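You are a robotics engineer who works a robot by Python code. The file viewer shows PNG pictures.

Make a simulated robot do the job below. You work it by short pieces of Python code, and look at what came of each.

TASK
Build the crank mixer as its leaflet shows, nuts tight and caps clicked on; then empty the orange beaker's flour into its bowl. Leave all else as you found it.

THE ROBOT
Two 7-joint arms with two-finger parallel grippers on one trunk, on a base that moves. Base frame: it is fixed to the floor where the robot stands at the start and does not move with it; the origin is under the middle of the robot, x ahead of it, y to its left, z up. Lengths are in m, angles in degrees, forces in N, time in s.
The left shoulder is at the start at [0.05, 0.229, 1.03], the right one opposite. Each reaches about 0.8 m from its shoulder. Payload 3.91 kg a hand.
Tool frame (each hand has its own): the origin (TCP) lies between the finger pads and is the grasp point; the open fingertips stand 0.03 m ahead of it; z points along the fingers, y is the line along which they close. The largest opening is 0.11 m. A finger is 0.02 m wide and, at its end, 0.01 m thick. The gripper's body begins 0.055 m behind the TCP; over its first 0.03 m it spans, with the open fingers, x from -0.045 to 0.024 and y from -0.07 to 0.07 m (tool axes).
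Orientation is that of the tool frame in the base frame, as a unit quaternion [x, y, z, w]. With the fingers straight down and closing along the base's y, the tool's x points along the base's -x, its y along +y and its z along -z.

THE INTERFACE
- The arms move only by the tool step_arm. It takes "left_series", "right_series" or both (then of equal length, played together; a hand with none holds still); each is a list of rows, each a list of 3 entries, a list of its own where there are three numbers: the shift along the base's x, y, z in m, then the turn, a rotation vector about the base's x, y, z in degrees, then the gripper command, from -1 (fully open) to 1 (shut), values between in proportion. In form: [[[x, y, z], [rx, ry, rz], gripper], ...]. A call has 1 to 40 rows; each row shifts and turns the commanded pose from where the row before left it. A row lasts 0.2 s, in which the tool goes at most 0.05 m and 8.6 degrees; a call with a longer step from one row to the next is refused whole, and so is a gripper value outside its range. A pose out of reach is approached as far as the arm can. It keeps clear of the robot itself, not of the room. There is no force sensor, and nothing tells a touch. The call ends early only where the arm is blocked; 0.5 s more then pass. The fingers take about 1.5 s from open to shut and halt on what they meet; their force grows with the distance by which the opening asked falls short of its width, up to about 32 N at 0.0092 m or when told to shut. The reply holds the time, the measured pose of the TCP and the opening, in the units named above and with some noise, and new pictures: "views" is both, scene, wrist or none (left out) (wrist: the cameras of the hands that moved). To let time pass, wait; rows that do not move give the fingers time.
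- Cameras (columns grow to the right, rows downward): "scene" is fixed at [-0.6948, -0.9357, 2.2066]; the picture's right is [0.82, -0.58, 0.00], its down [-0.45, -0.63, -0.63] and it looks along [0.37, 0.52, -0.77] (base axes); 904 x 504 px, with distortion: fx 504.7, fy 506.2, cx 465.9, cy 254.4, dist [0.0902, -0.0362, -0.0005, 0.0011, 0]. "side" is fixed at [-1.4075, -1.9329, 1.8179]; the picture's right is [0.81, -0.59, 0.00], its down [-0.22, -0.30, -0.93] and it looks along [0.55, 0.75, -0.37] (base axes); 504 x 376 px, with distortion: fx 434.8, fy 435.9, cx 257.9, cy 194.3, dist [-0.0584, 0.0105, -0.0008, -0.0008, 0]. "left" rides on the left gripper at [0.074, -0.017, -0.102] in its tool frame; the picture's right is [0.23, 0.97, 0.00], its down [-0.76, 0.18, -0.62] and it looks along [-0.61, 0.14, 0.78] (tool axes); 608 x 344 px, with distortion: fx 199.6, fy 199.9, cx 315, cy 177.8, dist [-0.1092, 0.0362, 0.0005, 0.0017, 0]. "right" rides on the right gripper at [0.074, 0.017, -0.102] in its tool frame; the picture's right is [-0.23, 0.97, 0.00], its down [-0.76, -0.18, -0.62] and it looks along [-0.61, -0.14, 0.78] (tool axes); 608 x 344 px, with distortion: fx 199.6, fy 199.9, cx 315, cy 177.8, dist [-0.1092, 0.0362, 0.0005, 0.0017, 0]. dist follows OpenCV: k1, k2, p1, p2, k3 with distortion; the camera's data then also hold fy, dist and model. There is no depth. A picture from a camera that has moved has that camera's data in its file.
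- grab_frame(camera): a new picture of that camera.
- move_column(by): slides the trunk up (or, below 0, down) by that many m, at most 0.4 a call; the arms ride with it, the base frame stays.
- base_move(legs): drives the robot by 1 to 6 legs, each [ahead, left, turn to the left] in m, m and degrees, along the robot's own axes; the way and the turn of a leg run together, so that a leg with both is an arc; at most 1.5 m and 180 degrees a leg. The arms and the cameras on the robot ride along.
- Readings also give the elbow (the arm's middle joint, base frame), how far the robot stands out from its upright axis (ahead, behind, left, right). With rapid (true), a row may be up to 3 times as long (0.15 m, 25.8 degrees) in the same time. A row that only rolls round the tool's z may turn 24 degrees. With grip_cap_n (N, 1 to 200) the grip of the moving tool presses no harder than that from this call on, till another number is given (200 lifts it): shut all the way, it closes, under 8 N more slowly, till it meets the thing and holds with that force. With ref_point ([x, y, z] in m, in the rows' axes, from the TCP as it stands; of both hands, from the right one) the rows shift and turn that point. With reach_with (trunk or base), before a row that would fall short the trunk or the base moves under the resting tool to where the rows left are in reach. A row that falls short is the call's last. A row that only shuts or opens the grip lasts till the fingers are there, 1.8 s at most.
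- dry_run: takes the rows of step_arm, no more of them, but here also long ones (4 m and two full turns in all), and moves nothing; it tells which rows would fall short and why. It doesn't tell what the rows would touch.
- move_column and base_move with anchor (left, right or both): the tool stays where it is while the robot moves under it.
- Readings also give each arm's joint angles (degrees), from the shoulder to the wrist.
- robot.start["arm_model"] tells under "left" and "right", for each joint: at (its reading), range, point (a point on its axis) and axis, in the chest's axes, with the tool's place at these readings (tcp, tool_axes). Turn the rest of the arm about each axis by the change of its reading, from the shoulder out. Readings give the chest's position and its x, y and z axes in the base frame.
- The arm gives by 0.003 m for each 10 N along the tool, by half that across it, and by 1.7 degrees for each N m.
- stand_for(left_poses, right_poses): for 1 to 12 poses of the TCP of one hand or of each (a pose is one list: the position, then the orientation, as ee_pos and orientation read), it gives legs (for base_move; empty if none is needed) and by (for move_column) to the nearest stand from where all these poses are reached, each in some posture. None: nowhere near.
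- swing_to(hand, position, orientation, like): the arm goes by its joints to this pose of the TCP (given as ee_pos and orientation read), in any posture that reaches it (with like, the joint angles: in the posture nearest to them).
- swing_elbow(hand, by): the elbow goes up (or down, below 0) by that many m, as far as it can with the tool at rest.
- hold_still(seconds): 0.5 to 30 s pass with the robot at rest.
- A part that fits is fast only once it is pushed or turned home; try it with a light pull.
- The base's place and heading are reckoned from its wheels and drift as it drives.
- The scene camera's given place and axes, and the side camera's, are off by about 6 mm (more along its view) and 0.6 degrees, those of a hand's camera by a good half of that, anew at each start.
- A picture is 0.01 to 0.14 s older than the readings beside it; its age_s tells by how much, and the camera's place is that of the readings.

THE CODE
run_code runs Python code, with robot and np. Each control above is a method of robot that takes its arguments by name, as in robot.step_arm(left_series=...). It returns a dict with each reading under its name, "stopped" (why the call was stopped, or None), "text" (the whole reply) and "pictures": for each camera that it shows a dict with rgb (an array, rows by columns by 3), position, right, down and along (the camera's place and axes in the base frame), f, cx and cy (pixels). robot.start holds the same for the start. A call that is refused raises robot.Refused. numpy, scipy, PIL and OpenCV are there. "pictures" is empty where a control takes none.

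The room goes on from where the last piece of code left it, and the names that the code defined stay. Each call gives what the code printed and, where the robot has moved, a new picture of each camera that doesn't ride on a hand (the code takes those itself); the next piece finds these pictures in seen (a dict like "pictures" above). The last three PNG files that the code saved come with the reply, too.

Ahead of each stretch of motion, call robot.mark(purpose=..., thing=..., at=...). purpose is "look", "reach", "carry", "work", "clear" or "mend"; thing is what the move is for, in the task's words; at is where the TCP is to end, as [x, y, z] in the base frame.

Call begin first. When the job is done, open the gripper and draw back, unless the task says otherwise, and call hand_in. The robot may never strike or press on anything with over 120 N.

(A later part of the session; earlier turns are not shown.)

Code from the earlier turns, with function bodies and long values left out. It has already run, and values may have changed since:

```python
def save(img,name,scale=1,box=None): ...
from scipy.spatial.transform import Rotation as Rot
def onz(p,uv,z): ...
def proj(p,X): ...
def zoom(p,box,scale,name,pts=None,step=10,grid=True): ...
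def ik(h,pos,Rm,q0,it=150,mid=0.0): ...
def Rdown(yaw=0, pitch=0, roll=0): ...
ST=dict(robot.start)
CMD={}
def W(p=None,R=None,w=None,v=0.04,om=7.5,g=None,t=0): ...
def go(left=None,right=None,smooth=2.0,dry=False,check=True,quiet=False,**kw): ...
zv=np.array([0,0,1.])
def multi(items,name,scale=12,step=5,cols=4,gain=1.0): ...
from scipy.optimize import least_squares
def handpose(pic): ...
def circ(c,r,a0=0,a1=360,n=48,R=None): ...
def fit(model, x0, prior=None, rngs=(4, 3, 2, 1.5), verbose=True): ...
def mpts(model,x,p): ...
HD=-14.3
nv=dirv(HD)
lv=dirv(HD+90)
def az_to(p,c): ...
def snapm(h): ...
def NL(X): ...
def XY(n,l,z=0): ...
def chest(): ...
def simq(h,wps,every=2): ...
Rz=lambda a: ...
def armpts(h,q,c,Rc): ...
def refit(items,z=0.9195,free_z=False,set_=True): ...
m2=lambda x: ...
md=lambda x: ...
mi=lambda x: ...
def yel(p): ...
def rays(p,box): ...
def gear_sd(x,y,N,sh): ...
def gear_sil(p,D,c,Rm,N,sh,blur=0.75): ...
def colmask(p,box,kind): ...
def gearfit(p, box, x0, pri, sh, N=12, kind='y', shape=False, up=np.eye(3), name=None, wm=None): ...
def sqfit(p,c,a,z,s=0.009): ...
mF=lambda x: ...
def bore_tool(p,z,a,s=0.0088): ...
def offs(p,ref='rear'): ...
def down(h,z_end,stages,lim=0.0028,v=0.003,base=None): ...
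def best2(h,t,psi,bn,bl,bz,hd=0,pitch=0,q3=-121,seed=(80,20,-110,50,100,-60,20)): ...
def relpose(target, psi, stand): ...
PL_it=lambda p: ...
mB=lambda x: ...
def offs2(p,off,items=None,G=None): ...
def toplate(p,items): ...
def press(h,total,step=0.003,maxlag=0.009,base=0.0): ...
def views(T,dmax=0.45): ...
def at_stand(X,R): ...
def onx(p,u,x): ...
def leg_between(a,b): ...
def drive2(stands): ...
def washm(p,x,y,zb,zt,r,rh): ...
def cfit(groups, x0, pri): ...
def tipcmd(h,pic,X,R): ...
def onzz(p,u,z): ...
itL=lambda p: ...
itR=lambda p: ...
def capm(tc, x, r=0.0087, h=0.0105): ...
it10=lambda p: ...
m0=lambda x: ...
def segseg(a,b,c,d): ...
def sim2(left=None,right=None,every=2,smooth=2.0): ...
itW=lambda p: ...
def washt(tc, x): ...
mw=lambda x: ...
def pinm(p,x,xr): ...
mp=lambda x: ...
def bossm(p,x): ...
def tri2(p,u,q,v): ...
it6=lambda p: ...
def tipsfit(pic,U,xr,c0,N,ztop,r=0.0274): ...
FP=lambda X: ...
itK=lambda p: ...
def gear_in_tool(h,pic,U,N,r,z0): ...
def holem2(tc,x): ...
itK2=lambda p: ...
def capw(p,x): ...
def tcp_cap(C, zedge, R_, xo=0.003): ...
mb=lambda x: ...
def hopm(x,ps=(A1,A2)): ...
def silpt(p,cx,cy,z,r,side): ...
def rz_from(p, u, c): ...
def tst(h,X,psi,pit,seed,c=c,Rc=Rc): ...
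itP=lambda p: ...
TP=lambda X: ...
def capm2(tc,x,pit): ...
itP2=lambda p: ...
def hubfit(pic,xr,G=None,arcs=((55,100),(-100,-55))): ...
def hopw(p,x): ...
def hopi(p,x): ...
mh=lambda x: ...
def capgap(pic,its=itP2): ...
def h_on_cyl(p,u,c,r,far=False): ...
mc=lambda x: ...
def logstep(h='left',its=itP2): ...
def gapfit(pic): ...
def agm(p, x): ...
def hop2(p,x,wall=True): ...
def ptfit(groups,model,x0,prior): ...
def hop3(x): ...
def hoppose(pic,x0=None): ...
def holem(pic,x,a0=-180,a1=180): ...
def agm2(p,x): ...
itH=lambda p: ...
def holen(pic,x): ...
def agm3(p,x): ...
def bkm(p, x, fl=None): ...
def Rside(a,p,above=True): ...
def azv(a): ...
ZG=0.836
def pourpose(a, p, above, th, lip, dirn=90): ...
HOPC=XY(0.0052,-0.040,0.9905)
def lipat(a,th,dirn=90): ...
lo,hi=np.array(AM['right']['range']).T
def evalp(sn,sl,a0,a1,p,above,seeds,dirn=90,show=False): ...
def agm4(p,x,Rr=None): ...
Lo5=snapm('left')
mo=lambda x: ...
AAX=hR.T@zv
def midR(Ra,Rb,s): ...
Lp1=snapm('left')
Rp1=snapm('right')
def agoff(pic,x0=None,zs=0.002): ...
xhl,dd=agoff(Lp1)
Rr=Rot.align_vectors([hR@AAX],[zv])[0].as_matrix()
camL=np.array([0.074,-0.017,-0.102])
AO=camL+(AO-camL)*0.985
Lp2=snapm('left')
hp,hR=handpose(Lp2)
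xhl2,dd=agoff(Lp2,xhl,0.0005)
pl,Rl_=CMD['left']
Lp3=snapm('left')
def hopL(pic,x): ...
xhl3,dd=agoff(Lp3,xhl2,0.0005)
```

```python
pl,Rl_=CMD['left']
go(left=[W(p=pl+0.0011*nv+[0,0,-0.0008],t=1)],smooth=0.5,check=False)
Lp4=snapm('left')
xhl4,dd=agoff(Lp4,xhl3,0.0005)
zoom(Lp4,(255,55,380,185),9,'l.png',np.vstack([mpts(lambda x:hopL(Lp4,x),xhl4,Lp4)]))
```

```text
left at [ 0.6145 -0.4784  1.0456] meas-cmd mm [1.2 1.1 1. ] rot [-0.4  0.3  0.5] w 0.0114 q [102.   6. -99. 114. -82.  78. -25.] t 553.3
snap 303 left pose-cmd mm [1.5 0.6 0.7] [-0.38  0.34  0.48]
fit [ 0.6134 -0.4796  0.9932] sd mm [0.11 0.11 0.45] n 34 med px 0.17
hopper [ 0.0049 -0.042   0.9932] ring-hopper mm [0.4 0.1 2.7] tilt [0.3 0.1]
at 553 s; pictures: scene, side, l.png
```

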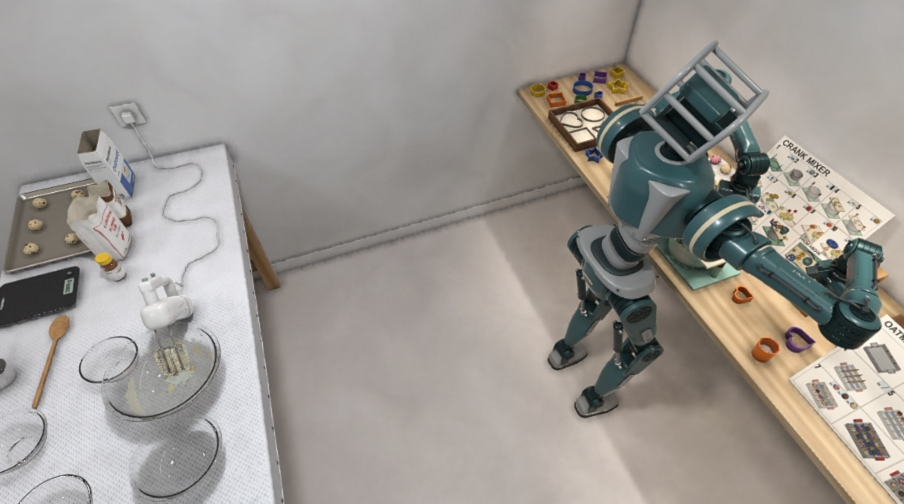

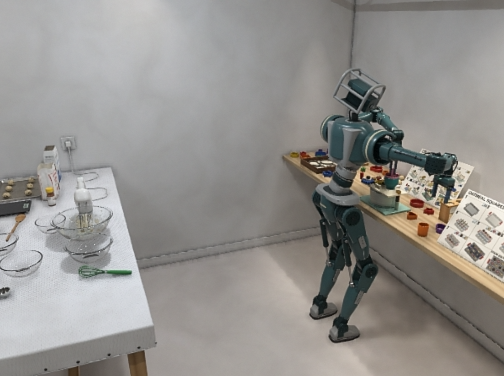

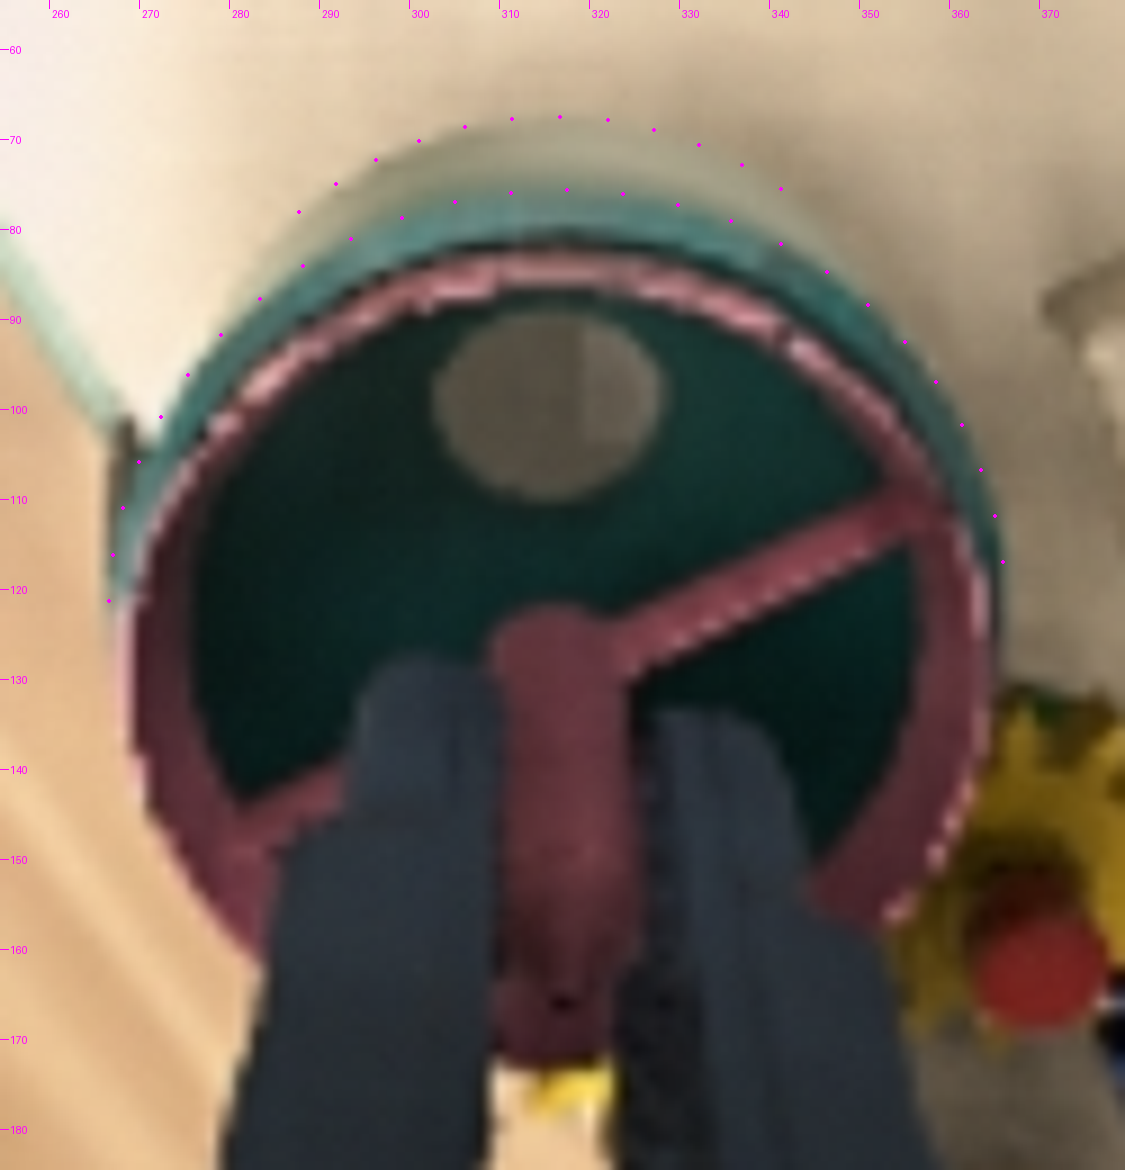

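```python
pl,Rl_=CMD['left']
go(left=[W(p=pl+[0,0,-0.0075],v=0.002)],smooth=0.5,check=False)
Lp5=snapm('left')
xhl5,dd=agoff(Lp5,xhl4,0.0005)
zoom(Lp5,(255,55,380,185),9,'l.png',np.vstack([mpts(lambda x:hopL(Lp5,x),xhl5,Lp5)]))
```

```text
left at [ 0.6137 -0.4789  1.0359] meas-cmd mm [ 0.4  0.6 -1.2] rot [-0.4  0.3  0.5] w 0.0114 q [ 102.    5. -101.  114.  -82.   76.  -25.] t 554.6
snap 304 left pose-cmd mm [ 0.2  0.6 -0.9] [-0.34  0.31  0.48]
fit [ 0.6132 -0.4795  0.993 ] sd mm [0.1  0.1  0.43] n 36 med px 0.18
hopper [ 0.0047 -0.0419  0.993 ] ring-hopper mm [-0.7 -0.2 -6.2] tilt [0.3 0. ]
at 555 s; pictures: scene, side, l.png
```

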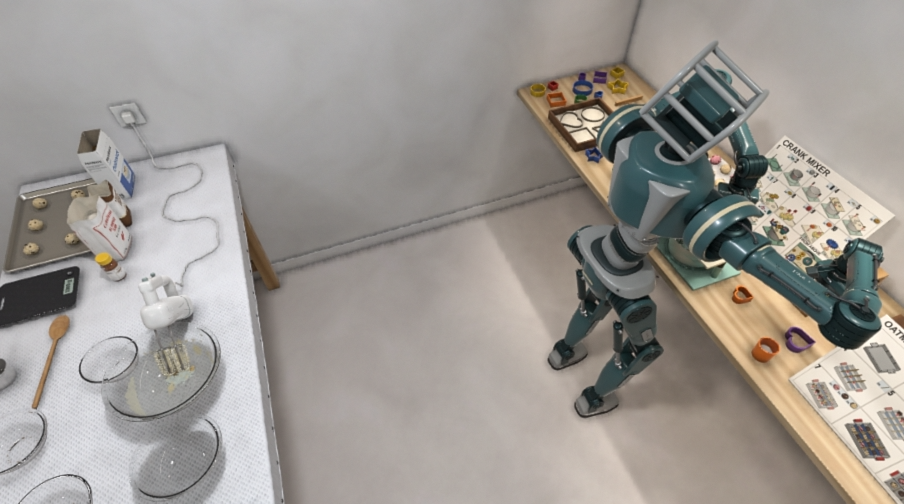

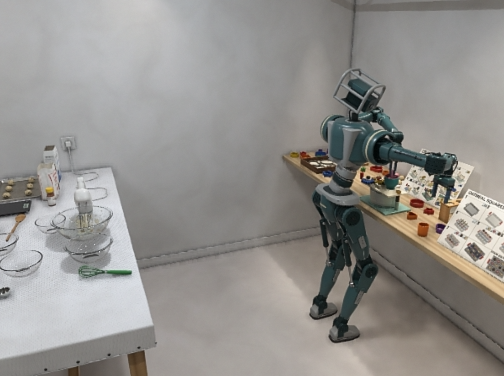

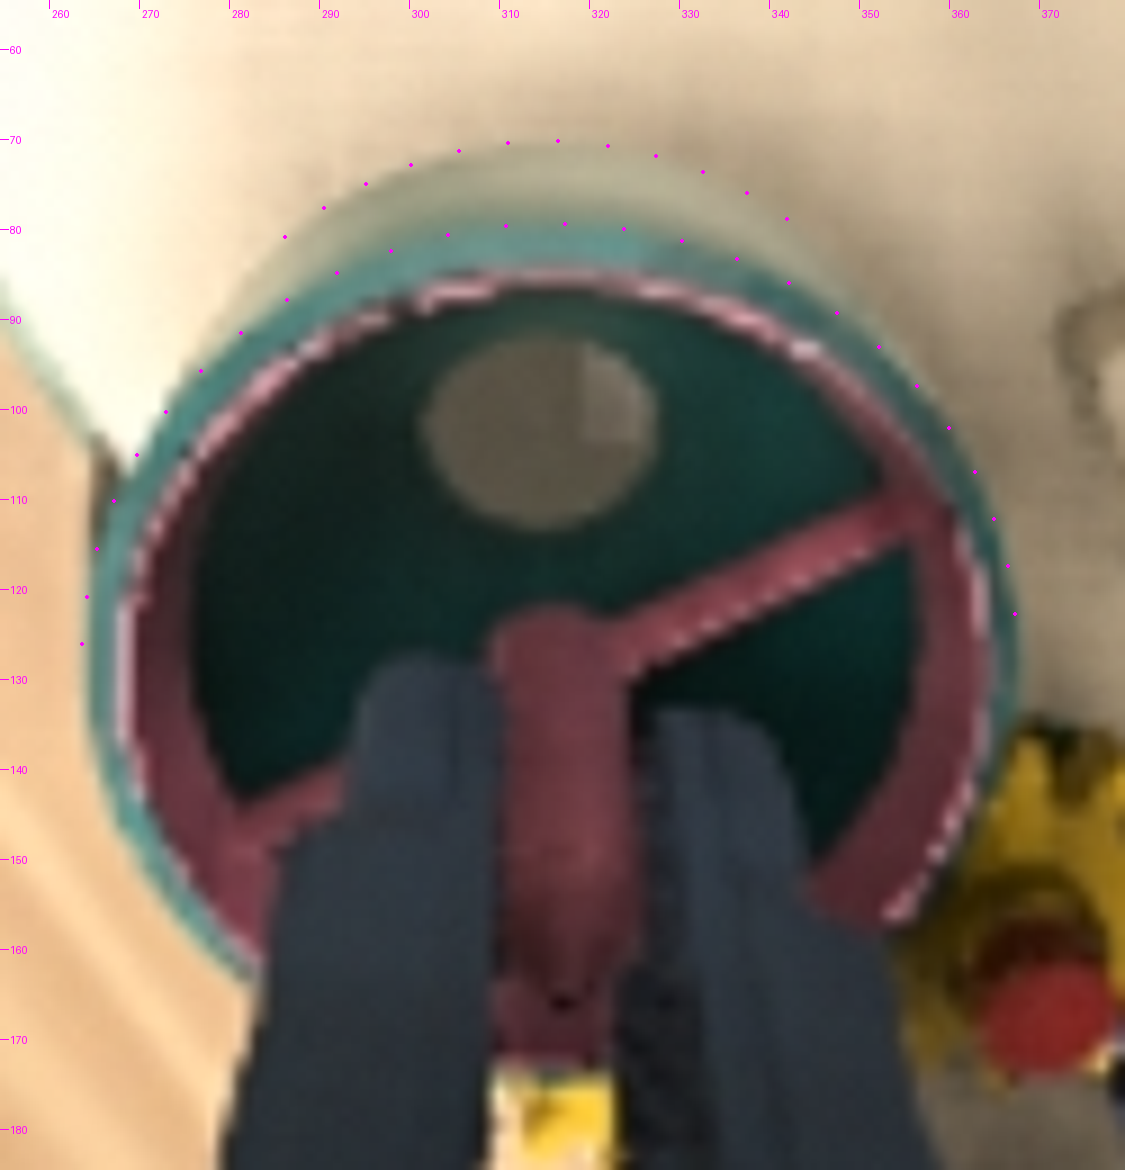

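```python
ok=down('left',0.99,[0.006,0.006,0.006,0.005,0.004,0.003,0.003,0.003,0.003],lim=0.0026,v=0.003,base=-0.0005)
Lp6=snapm('left')
xhl6,dd=agoff(Lp6,xhl5,0.0005)
zoom(Lp6,(240,55,395,215),7,'l.png',np.vstack([mpts(lambda x:hopL(Lp6,x),xhl6,Lp6)]))
```

```text
left at [ 0.6143 -0.4786  1.0317] meas-cmd mm [1.  0.9 0.6] rot [-0.4  0.3  0.5] w 0.0114 q [ 102.    5. -101.  114.  -83.   76.  -25.] t 555.6
left at [ 0.6142 -0.4781  1.0246] meas-cmd mm [ 0.9  1.4 -0.5] rot [-0.4  0.3  0.5] w 0.0114 q [ 101.    5. -102.  114.  -84.   75.  -25.] t 556.5
left at [ 0.6143 -0.4772  1.0204] meas-cmd mm [1.  2.3 1.3] rot [-0.4  0.3  0.5] w 0.0114 q [ 101.    5. -102.  114.  -84.   75.  -25.] t 557.4
left at [ 0.6141 -0.4786  1.0139] meas-cmd mm [ 0.8  0.9 -0.2] rot [-0.4  0.3  0.5] w 0.0114 q [ 100.    5. -103.  114.  -85.   74.  -24.] t 558.4
left at [ 0.6147 -0.4778  1.0112] meas-cmd mm [1.4 1.7 1.1] rot [-0.4  0.3  0.5] w 0.0114 q [ 100.    5. -104.  114.  -86.   74.  -24.] t 559.4
left at [ 0.6141 -0.4787  1.0075] meas-cmd mm [0.8 0.8 0.4] rot [-0.4  0.3  0.5] w 0.0114 q [ 100.    4. -104.  114.  -86.   74.  -24.] t 560.2
left at [ 0.6154 -0.4783  1.0058] meas-cmd mm [2.1 1.2 1.7] rot [-0.3  0.1  0.5] w 0.0114 q [  99.    4. -104.  114.  -86.   74.  -24.] t 560.8
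left at [ 0.6152 -0.4782  1.0057] meas-cmd mm [1.9 1.3 4.6] rot [-0.6  0.   0.4] w 0.0114 q [  99.    4. -104.  114.  -86.   74.  -24.] t 561.4
contact, lag mm 5.1
snap 305 left pose-cmd mm [1.7 1.4 5.1] [-0.54  0.05  0.43]
fit [ 0.6139 -0.4793  0.9926] sd mm [0.09 0.1  0.37] n 37 med px 0.09
hopper [ 0.0053 -0.0415  0.9926] ring-hopper mm [  0.1   0.4 -35.8] tilt [-0.   0.2]
at 561 s; pictures: scene, side, l.png
```

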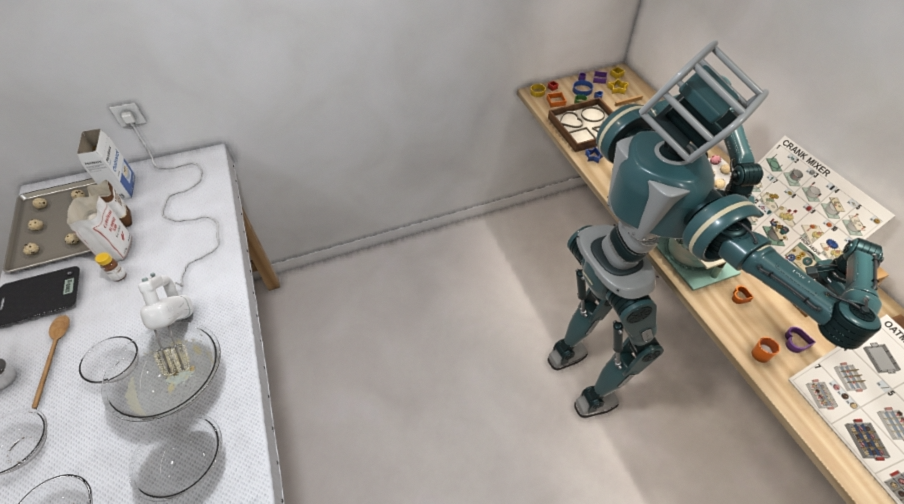

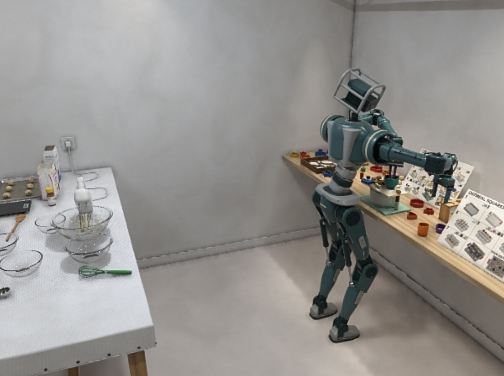

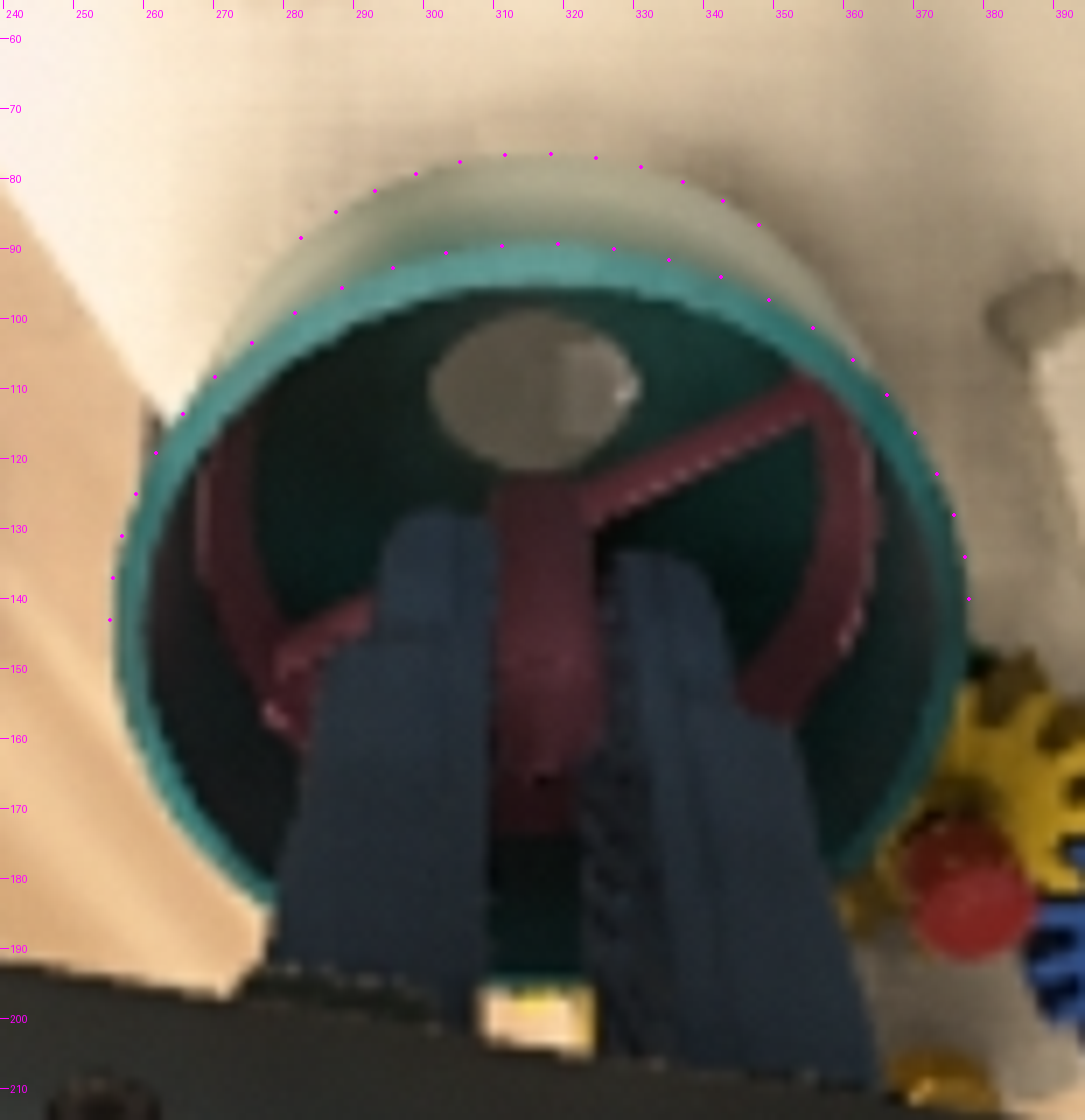

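```python
pl,Rl_=CMD['left']
robot.mark(purpose='clear',thing='agitator',at=[float(v) for v in XY(0.08,0.22,1.06)])
go(left=[W(p=pl+[0,0,0.0042],t=1),W(w=0.028,t=1),W(t=3),W(p=pl+[0,0,0.058],v=0.018)],smooth=0.6,check=False)
Lp7=snapm('left')
xhl7,dd=agoff(Lp7,xhl6,0.0005)
zoom(Lp7,(240,45,395,195),7,'l.png')
sim2([W(p=XY(0.05,0.10,1.07),R=Rdown(HD+28,8),v=0.04),W(p=XY(0.08,0.22,1.06),R=Rdown(HD+0,20),v=0.04)],None,2)
```

```text
left at [ 0.6108 -0.4802  1.0613] meas-cmd mm [-2.5 -0.7  2.2] rot [-0.6  0.   0.4] w 0.0279 q [104.   6. -97. 114. -79.  79. -25.] t 563.8
snap 306 left pose-cmd mm [-1.9 -0.8  1.8] [-0.6   0.02  0.38]
fit [ 0.6137 -0.4807  0.9925] sd mm [0.12 0.12 0.46] n 34 med px 0.19
hopper [ 0.0054 -0.043   0.9925] ring-hopper mm [-2.9 -1.2 19. ] tilt [-0.1  0.2]
0 L [ 0.005 -0.042  1.059] [105.   5. -98. 114. -79.  78. -26.] R [ 0.06 -0.37  1.  ] [ 91.  85. -99. 120.  89. -86.  41.] d 0.228 leaf 0.46 0.13 0.0 0.0
2 L [ 0.017 -0.005  1.062] [ 107.   11. -100.  118.  -80.   78.  -33.] R [ 0.06 -0.37  1.  ] [ 81.  85. -89. 120.  89. -87.  41.] d 0.254 leaf 0.5 0.13 0.0 0.0
4 L [0.04  0.069 1.068] [ 109.   25. -102.  126.  -84.   81.  -50.] R [ 0.06 -0.37  1.  ] [ 75.  85. -83. 120.  88. -88.  41.] d 0.318 leaf 0.57 0.13 0.0 0.0
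6 L [0.058 0.134 1.067] [ 108.   39. -104.  133.  -92.   83.  -68.] R [ 0.06 -0.37  1.  ] [ 72.  85. -80. 120.  88. -88.  41.] d 0.383 leaf 0.63 0.13 0.0 0.0
8 L [0.073 0.191 1.062] [ 104.   55. -102.  138. -102.   83.  -90.] R [ 0.06 -0.37  1.  ] [ 70.  84. -77. 120.  88. -88.  41.] d 0.452 leaf 0.69 0.13 0.0 0.0
10 L [0.08 0.22 1.06] [  98.   63.  -97.  139. -107.   82. -104.] R [ 0.06 -0.37  1.  ] [ 68.  84. -75. 120.  88. -89.  41.] d 0.458 leaf 0.72 0.13 0.0 0.0
at 564 s; pictures: scene, side, l.png
```

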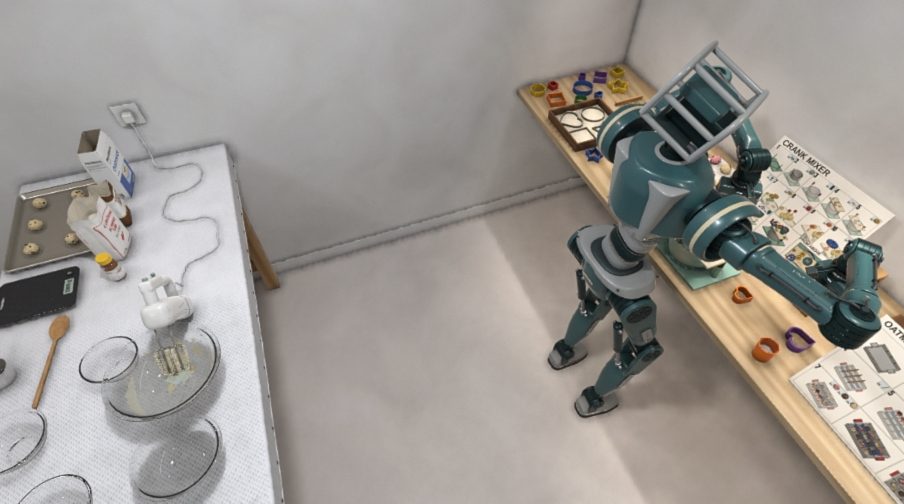

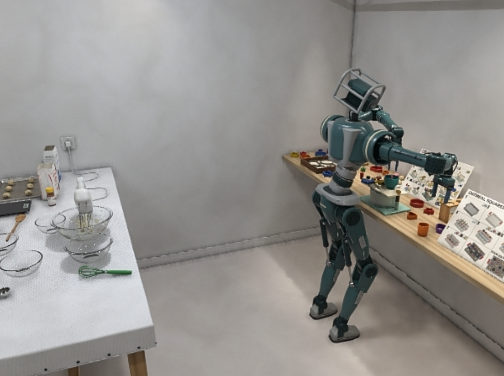

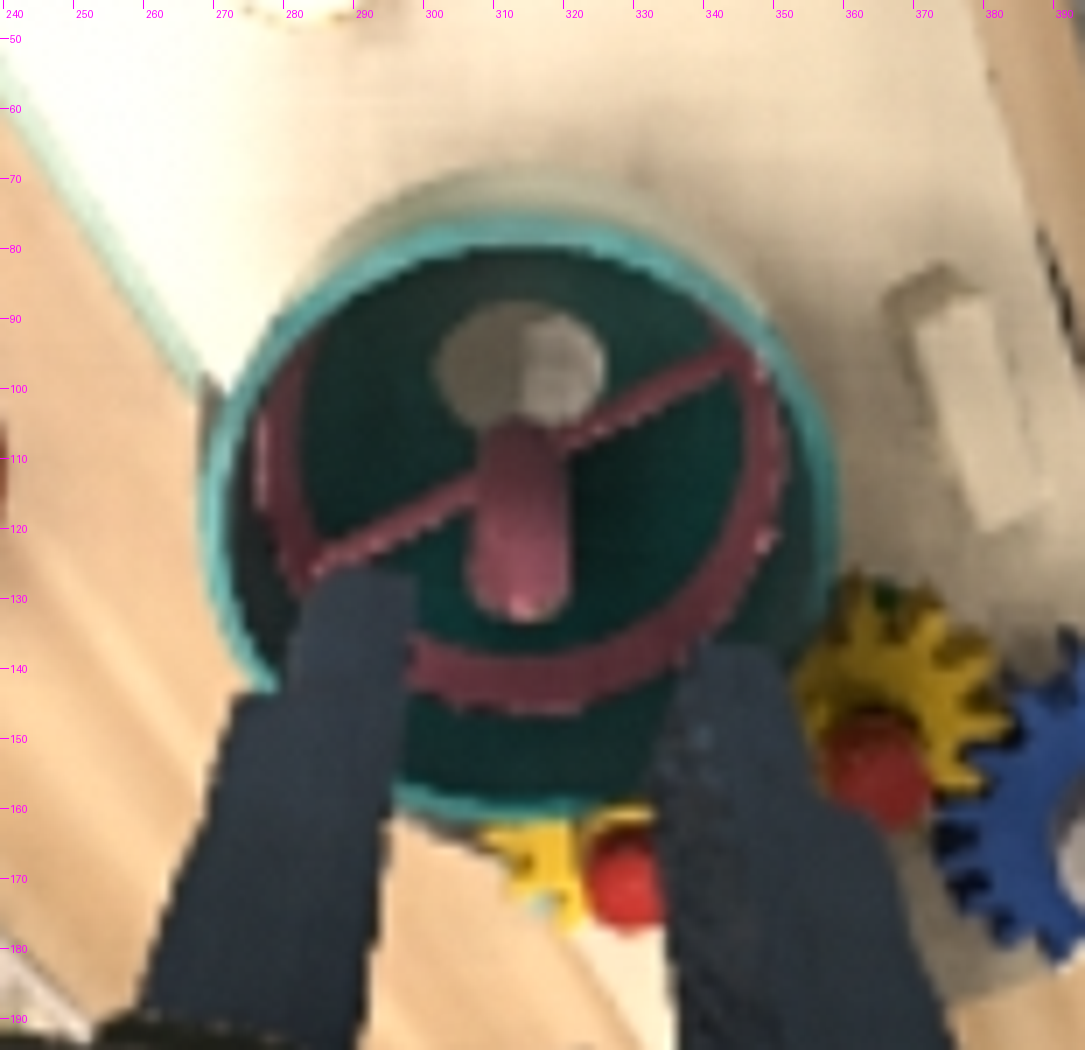

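```python
go(left=[W(p=XY(0.05,0.10,1.07),R=Rdown(HD+28,8),v=0.04,w=0.05),W(p=XY(0.08,0.22,1.06),R=Rdown(HD+0,20),v=0.04)])
Lp8=snapm('left')
robot.mark(purpose='reach',thing='orange beaker',at=[float(v) for v in XY(-0.075,-0.409,0.84)])
drive2([(-0.52,0.009,0.9)])
Rq1=snapm('right'); Lq1=snapm('left')
save(Rq1['rgb'],'r.png',2.2); save(Lq1['rgb'],'l.png',2.2)
```

```text
left at [ 0.7459 -0.2388  1.0607] meas-cmd mm [-0.9  3.1  0.7] rot [-0.2  0.2  0.1] w 0.0497 q [ 109.   63. -108.  139. -105.   78. -104.] t 566.2
snap 307 left pose-cmd mm [-0.4  3.   0.9] [-0.17  0.21  0.08]
base [0.1151, -0.3075, -12.4] [-0.5197  0.0109  0.    ] 0.9 t 568.3
left at [ 0.5165 -0.178   1.0621] meas-cmd mm [-0.3  3.6  2.1] rot [-0.1  0.1  0.1] w 0.0497 q [ 109.   63. -108.  139. -105.   78. -103.] t 568.3
right at [ 0.361  -0.7509  0.9932] meas-cmd mm [-1.6  0.5 -6.8] rot [-0.6  0.4 -0.3] w 0.0854 q [  99.   84. -109.  119.   89.  -85.   42.] t 568.3
snap 308 right pose-cmd mm [-1.4  0.5 -6.9] [-0.63  0.55 -0.36]
snap 309 left pose-cmd mm [0.4 2.6 1.8] [-0.2   0.13  0.15]
at 568 s; pictures: scene, side, r.png, l.png
```

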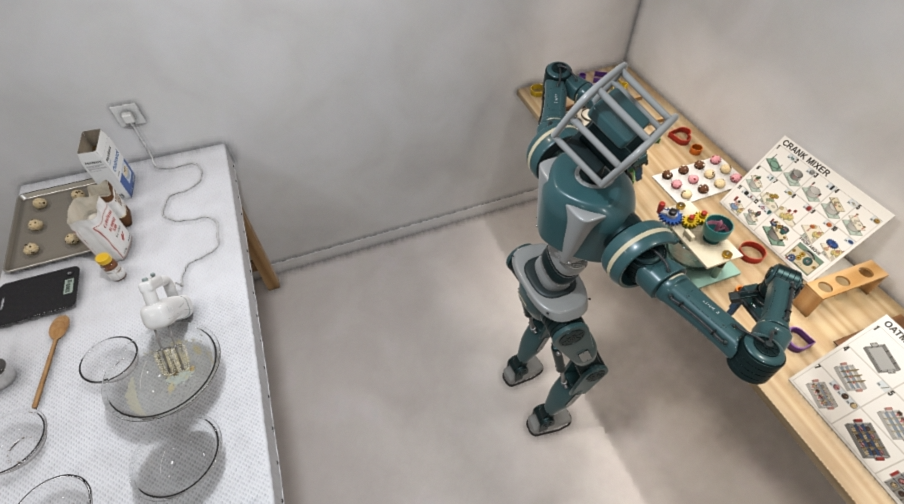

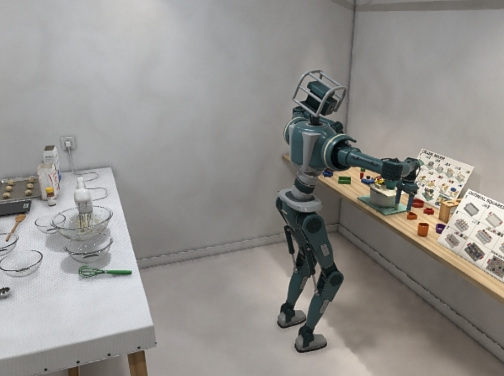

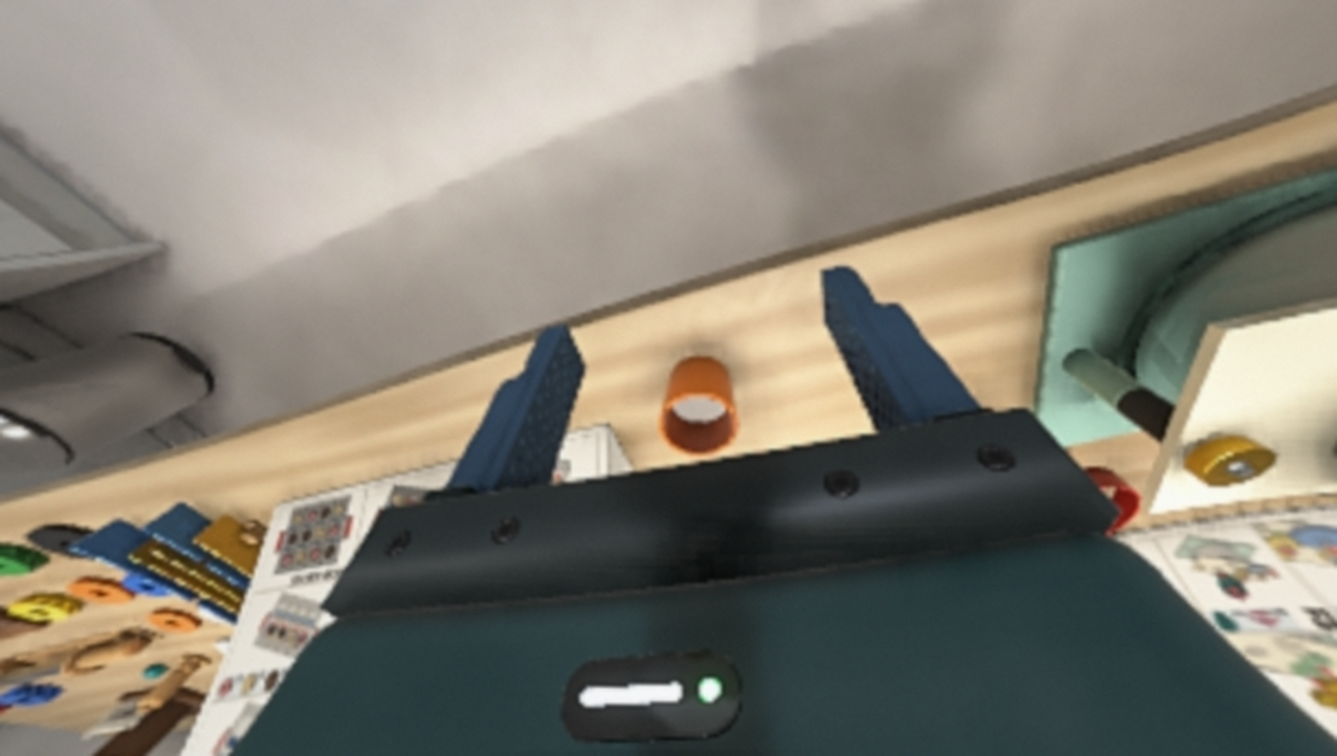

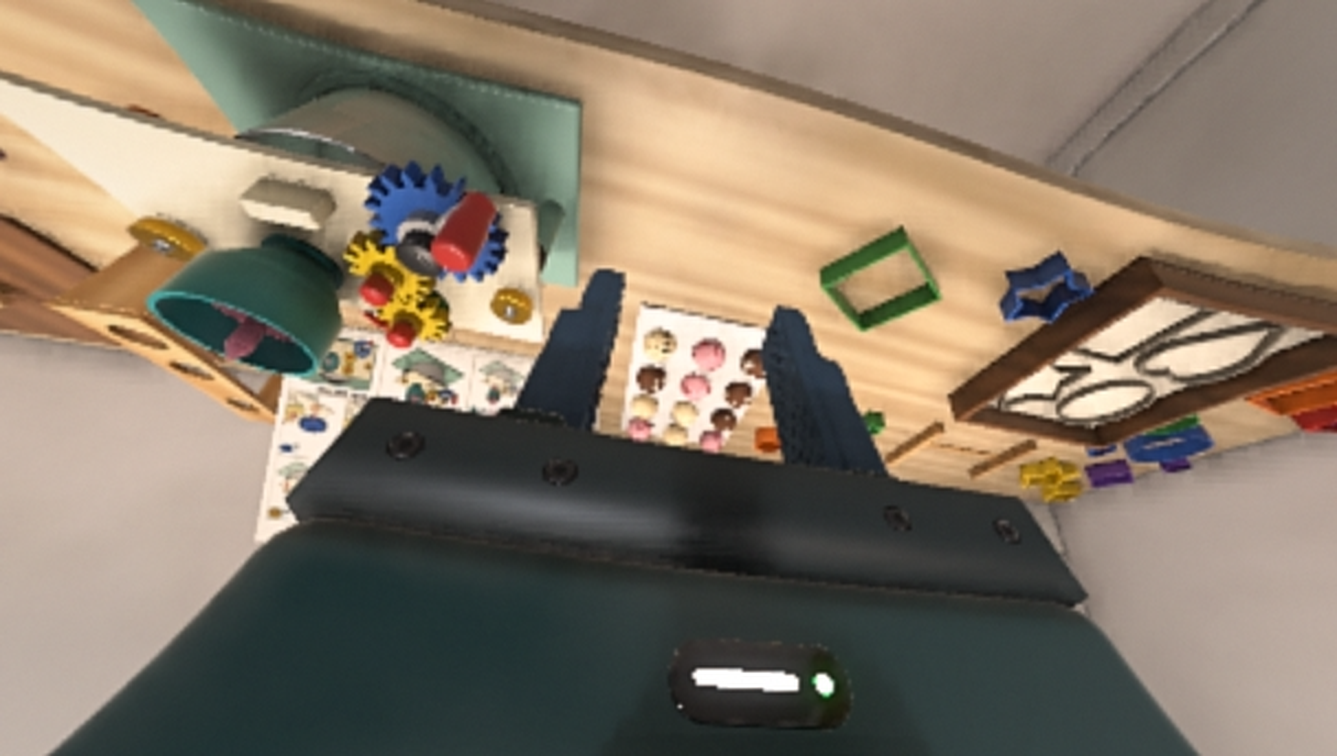

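```python
c0=onz(Rq1,np.array([318,192.]),0.857)
xb=fit(lambda x:bkm(Rq1,x,50),[c0[0],c0[1],0.857,0.027,0.024,0.0243,0.823],[.006,.006,.002,.001,.001,.001,.003],(4,3,2,1.5)); print('beaker',NL(xb[:3]).round(4))
c1=onz(Rp1,np.array([253,18.]),0.857)
zoom(Rq1,(285,150,350,215),10,'r.png',mpts(lambda x:bkm(Rq1,x,50),xb,Rq1))
xr,mr=refit([(Rq1,'F',0.02,0.2),(Rq1,'R',0.05,0.9)],set_=False)
def hopO(pic,x): 
    a=az_to(pic,[x[0],x[1],0]); return [(pic,circ(x[:3],0.0383,a-100,a+100,24)),(pic,circ(x[:3],0.0414,a+100,a+260,24))]
xq=fit(lambda x:hopO(Lq1,x),HOPC+[0,0,0.002],[.006,.006,.001],(5,3,2,1.5)); print('hopper',NL(xq).round(4))
zoom(Lq1,(50,90,190,190),7,'l.png',mpts(lambda x:hopO(Lq1,x),xq,Lq1))
c,Rc=chest(); print(NL(c))
q0=np.array(ST['right_joint angles'],float)
RS=Rside(8,72); BKc=np.r_[xb[:2],ZG]
for P_ in(BKc-0.11*azv(8)+[0,0,0.09],BKc-0.13*azv(8)+[0,0,0.12]):
    q1,e1,e2=ik('right',Rc.T@(P_-c),Rc.T@RS,np.array([-13,14,27,92,83,-37,109.]),150); print(NL(P_).round(3),q1.round(0),e1)
    for s in np.linspace(0,1,9):
        q=q0+(q1-q0)*s; P,tcp,R=armpts('right',q,c,Rc); print('  ',round(s,2),'tcp',NL(tcp).round(3),'tip',NL(tcp+0.03*R[:,2]).round(3),'wrist',NL(P[5]).round(2),'elbow',NL(P[3]).round(2))
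```

```text
fit [ 0.4663 -0.8177  0.8548  0.0272  0.0243  0.0244  0.8223] sd mm [0.52 0.36 0.89 0.32 0.28 0.42 1.07] n 70 med px 0.13
beaker [-0.0605 -0.4049  0.8548]
fit [  0.6138  -0.4386 -13.523    0.9195] sd mm [  0.49   0.34 180.71   0.3 ] n 45 med px 0.12
shift NL mm [-4.1 -2. ] hd -0.23 z 0.9195
fit [ 0.6138 -0.4782  0.9906] sd mm [0.74 1.19 0.52] n 48 med px 0.44
hopper [ 0.0049 -0.0405  0.9906]
[-0.5202  0.009   1.2305]
[-0.169 -0.42   0.926] [-24.   4.  46. 117.  78. -54. 120.] 1.3597399555105182e-16
   0.0 tcp [-0.178 -0.364  0.994] tip [-0.18  -0.364  0.964] wrist [-0.16 -0.36  1.18] elbow [-0.41 -0.52  1.23]
   0.12 tcp [-0.13  -0.292  1.007] tip [-0.129 -0.289  0.977] wrist [-0.14 -0.31  1.2 ] elbow [-0.36 -0.51  1.22]
   0.25 tcp [-0.103 -0.203  1.02 ] tip [-0.099 -0.195  0.992] wrist [-0.12 -0.26  1.2 ] elbow [-0.32 -0.49  1.18]
   0.38 tcp [-0.09  -0.126  1.045] tip [-0.085 -0.11   1.02 ] wrist [-0.12 -0.23  1.2 ] elbow [-0.3  -0.46  1.12]
   0.5 tcp [-0.077 -0.088  1.077] tip [-0.07  -0.066  1.059] wrist [-0.12 -0.23  1.19] elbow [-0.31 -0.42  1.06]
   0.62 tcp [-0.055 -0.105  1.096] tip [-0.044 -0.08   1.085] wrist [-0.13 -0.27  1.16] elbow [-0.35 -0.39  1.  ]
   0.75 tcp [-0.04  -0.179  1.076] tip [-0.022 -0.156  1.07 ] wrist [-0.16 -0.33  1.11] elbow [-0.41 -0.35  0.95]
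   0.88 tcp [-0.066 -0.293  1.01 ] tip [-0.041 -0.278  1.005] wrist [-0.23 -0.39  1.04] elbow [-0.49 -0.3   0.93]
   1.0 tcp [-0.169 -0.42   0.926] tip [-0.141 -0.416  0.917] wrist [-0.35 -0.45  0.98] elbow [-0.58 -0.26  0.94]
[-0.189 -0.423  0.956] [-25.   3.  51. 122.  78. -59. 123.] 7.850462293418876e-17
   0.0 tcp [-0.178 -0.364  0.994] tip [-0.18  -0.364  0.964] wrist [-0.16 -0.36  1.18] elbow [-0.41 -0.52  1.23]
   0.12 tcp [-0.132 -0.289  1.01 ] tip [-0.131 -0.286  0.98 ] wrist [-0.14 -0.3   1.2 ] elbow [-0.36 -0.51  1.22]
   0.25 tcp [-0.108 -0.198  1.026] tip [-0.105 -0.19   0.998] wrist [-0.13 -0.25  1.21] elbow [-0.32 -0.49  1.18]
   0.38 tcp [-0.1   -0.122  1.055] tip [-0.095 -0.106  1.03 ] wrist [-0.13 -0.22  1.21] elbow [-0.3  -0.46  1.12]
   0.5 tcp [-0.089 -0.087  1.091] tip [-0.083 -0.064  1.073] wrist [-0.13 -0.23  1.21] elbow [-0.31 -0.42  1.06]
   0.62 tcp [-0.07  -0.108  1.113] tip [-0.059 -0.082  1.102] wrist [-0.14 -0.27  1.18] elbow [-0.35 -0.38  1.  ]
   0.75 tcp [-0.057 -0.184  1.095] tip [-0.039 -0.161  1.09 ] wrist [-0.17 -0.33  1.13] elbow [-0.42 -0.34  0.95]
   0.88 tcp [-0.085 -0.299  1.033] tip [-0.06  -0.284  1.029] wrist [-0.25 -0.4   1.06] elbow [-0.5  -0.3   0.93]
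   1.0 tcp [-0.189 -0.423  0.956] tip [-0.161 -0.419  0.947] wrist [-0.37 -0.45  1.01] elbow [-0.59 -0.25  0.95]
at 568 s; pictures: r.png, l.png
```

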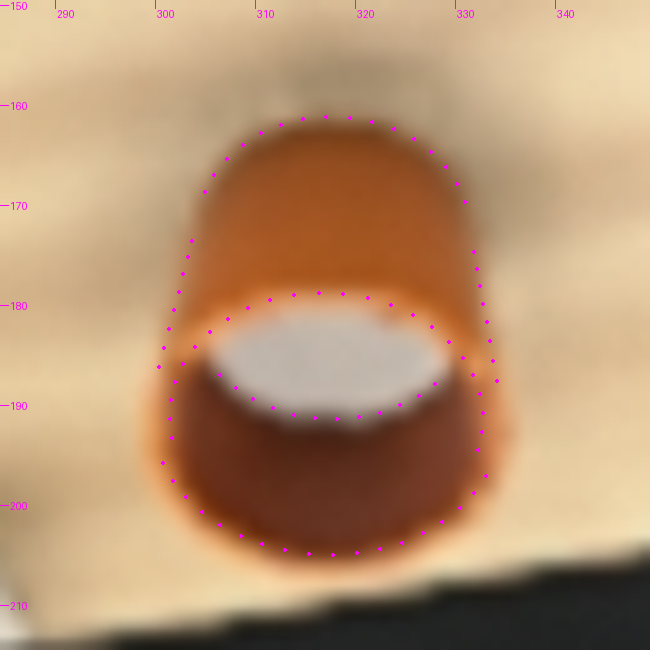

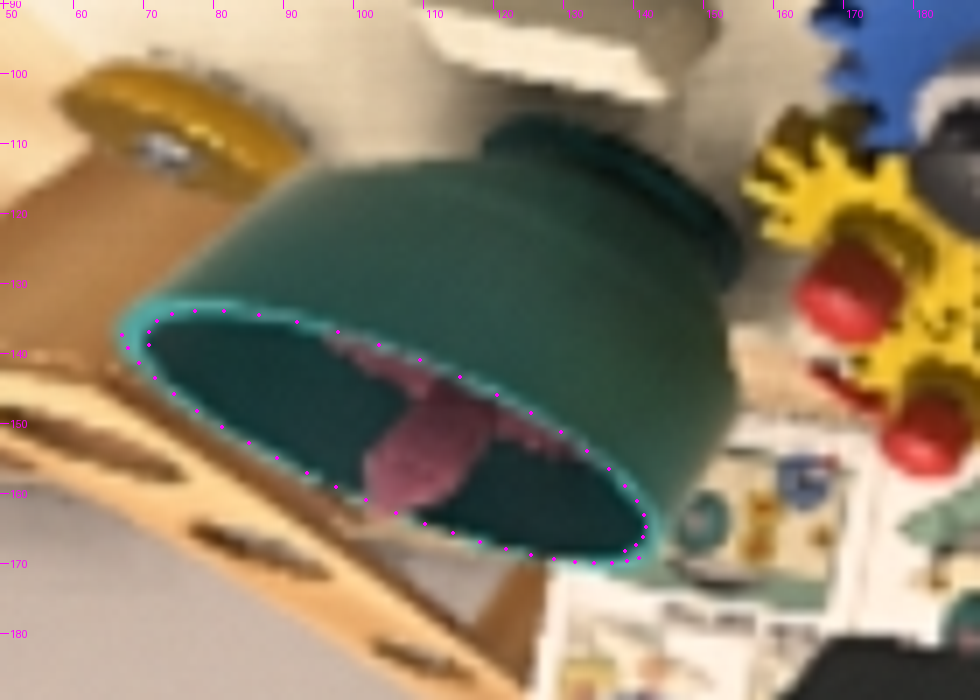

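```python
Ppre=BKc-0.085*azv(8)+[0,0,0.06]
q1,e1,e2=ik('right',Rc.T@(Ppre-c),Rc.T@RS,np.array([-5,14,15,100,70,-37,115.]),150); print(NL(Ppre).round(3),q1.round(0))
Rs=[armpts('right',q0+(q1-q0)*s,c,Rc)[2] for s in(0.25,0.5,0.75)]
p0=CMD['right'][0]
Pm=[XY(-0.15,-0.33,1.0),XY(-0.12,-0.31,1.0),XY(-0.12,-0.35,0.97)]
wr=[W(p=P_,R=R_,v=0.04,om=8) for P_,R_ in zip(Pm,Rs)]+[W(p=Ppre,R=RS,v=0.04,om=8)]
print([np.round(Rz(-HD)@R_[:,2],2) for R_ in Rs])
simq('right',wr,2)
d=go(right=wr,dry=True)
print({k:v for k,v in d.items() if k not in('text','pictures')})
```

```text
[-0.145 -0.417  0.896] [-22.   6.  41. 110.  78. -48. 116.]
[array([ 0.12,  0.28, -0.95]), array([ 0.25,  0.75, -0.62]), array([ 0.62,  0.77, -0.19])]
[-0.177 -0.364  1.   ] [ 91.  84. -99. 119.  89. -87.  41.] elbow [-0.41 -0.53  1.23] 0.0
[-0.166 -0.35   1.   ] [ 84.  86. -92. 120.  92. -80.  40.] elbow [-0.42 -0.53  1.23] 0.0
[-0.148 -0.329  1.   ] [ 77.  89. -88. 118.  99. -65.  38.] elbow [-0.43 -0.53  1.23] 0.0
[-0.136 -0.321  1.   ] [ 71.  89. -85. 113. 114. -57.  32.] elbow [-0.44 -0.53  1.22] 0.0
[-0.124 -0.313  1.   ] [ 65.  89. -83. 108. 132. -50.  24.] elbow [-0.44 -0.53  1.22] 0.0
[-0.12  -0.317  0.995] [ 58.  90. -83. 105. 151. -46.  16.] elbow [-0.44 -0.53  1.22] 0.0
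[-0.12  -0.328  0.986] [ 53.  90. -85. 102. 163. -45.  10.] elbow [-0.45 -0.53  1.22] 0.014
[-0.12  -0.339  0.978] [ 51.  90. -90.  98. 163. -47.   4.] elbow [-0.45 -0.53  1.22] 0.059
[-0.121 -0.351  0.968] [ 48.  90. -93.  93. 163. -52.   2.] elbow [-0.45 -0.53  1.22] 0.104
[-0.126 -0.367  0.951] [  51.   92. -103.   90.  163.  -54.    2.] elbow [-0.46 -0.53  1.22] 0.146
[-0.132 -0.383  0.933] [  67.   94. -124.   88.  163.  -54.    6.] elbow [-0.47 -0.53  1.22] 0.176
[-0.139 -0.4    0.915] [ 132.  132. -146.  110.  163.  -16.   53.] elbow [-0.6  -0.46  1.09] 0.114
[-0.144 -0.415  0.898] [ 133.  138. -146.  112.  132.   -7.   90.] elbow [-0.62 -0.44  1.07] 0.111
[-0.145 -0.417  0.896] [ 134.  141. -146.  112.  114.   -8.  108.] elbow [-0.62 -0.43  1.06] 0.107
25 rows; every row is in reach
{'stopped': None, 'every row is in reach': ''}
at 568 s; pictures: scene, side
```

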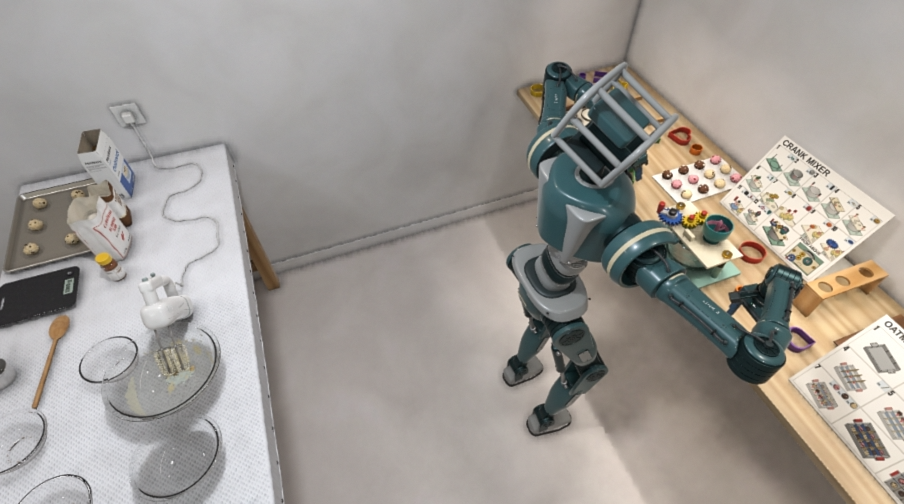

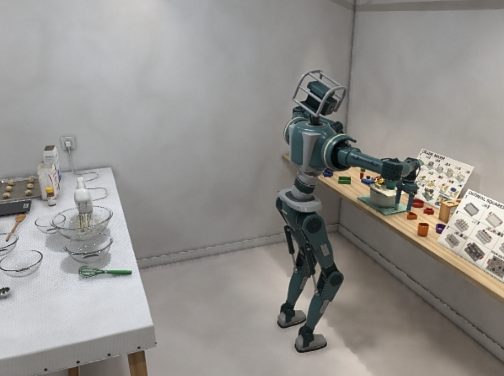

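```python
def ik_sw(pos,Rm,q,zel,c=c,Rc=Rc,it=200):
    q=np.array(q,float)
    def res(qq):
        P,tcp,R=armpts('right',qq,c,Rc)
        return np.r_[tcp-pos,0.3*Rot.from_matrix(R@Rm.T).as_rotvec(),0.3*(P[3][2]-zel)]
    s=least_squares(res,np.clip(q,lo+1,hi-1),bounds=(lo,hi),x_scale=10); return s.x,np.linalg.norm(s.fun[:6])
for Pp in(BKc-0.10*azv(8)+[0,0,0.11],BKc-0.085*azv(8)+[0,0,0.08]):
    q=np.array([-13,14,27,110,83,-45,115.]); print('target',NL(Pp).round(3))
    for zel in(0.945,0.97,1.0,1.04,1.08,1.12):
        q,e=ik_sw(Pp,RS,q,zel)
        T=np.array([armpts('right',q0+(q-q0)*s,c,Rc)[1] for s in np.linspace(0,1,21)])
        a_,b_=T[0],T[-1]; t_=np.clip((T-a_)@(b_-a_)/((b_-a_)@(b_-a_)),0,1); dev=np.linalg.norm(T-(a_+t_[:,None]*(b_-a_)),axis=1)
        print(zel,q.round(0),round(e,4),'elbow',NL(armpts('right',q,c,Rc)[0][3]).round(2),'dev %.2f'%dev.max(),NL(T[dev.argmax()]).round(2),'zmin',T[:,2].min().round(3))
```

```text
target [-0.16  -0.419  0.946]
0.945 [-24.   7.  45. 119.  75. -53. 126.] 0.0 elbow [-0.58 -0.27  0.95] dev 0.31 [-0.07 -0.09  1.09] zmin 0.946
0.97 [-32.  15.  40. 119.  79. -42. 129.] 0.0 elbow [-0.61 -0.31  0.97] dev 0.29 [-0.08 -0.1   1.05] zmin 0.946
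1.0 [-38.  23.  35. 119.  83. -32. 132.] 0.0 elbow [-0.63 -0.35  1.  ] dev 0.27 [-0.09 -0.11  1.02] zmin 0.946
1.04 [-46.  33.  32. 119.  88. -20. 134.] 0.0 elbow [-0.63 -0.4   1.04] dev 0.25 [-0.1  -0.13  0.99] zmin 0.946
1.08 [-52.  42.  29. 119.  95.  -9. 133.] 0.0 elbow [-0.63 -0.44  1.08] dev 0.23 [-0.11 -0.15  0.97] zmin 0.946
1.12 [-59.  51.  28. 119.  63.   2. 170.] 0.0 elbow [-0.62 -0.47  1.12] dev 0.19 [-0.1  -0.2   0.94] zmin 0.933
target [-0.145 -0.417  0.916]
0.945 [-24.   8.  41. 113.  77. -48. 121.] 0.0 elbow [-0.57 -0.28  0.94] dev 0.30 [-0.06 -0.09  1.07] zmin 0.916
0.97 [-31.  17.  34. 113.  81. -36. 125.] 0.0 elbow [-0.6  -0.32  0.97] dev 0.28 [-0.07 -0.1   1.03] zmin 0.916
1.0 [-37.  26.  29. 113.  86. -26. 127.] 0.0 elbow [-0.61 -0.37  1.  ] dev 0.26 [-0.08 -0.12  1.  ] zmin 0.916
1.04 [-43.  37.  24. 113.  94. -13. 127.] 0.0 elbow [-0.62 -0.41  1.04] dev 0.24 [-0.09 -0.14  0.98] zmin 0.916
1.08 [-49.  47.  20. 113. 139.  -3.  89.] 0.0 elbow [-0.61 -0.45  1.08] dev 0.23 [-0.12 -0.14  0.99] zmin 0.916
1.12 [-50.  49.  21. 114. 164.  -2.  66.] 0.0039 elbow [-0.6  -0.46  1.09] dev 0.24 [-0.13 -0.13  1.01] zmin 0.918
at 568 s; pictures: none, as the robot has not moved
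```

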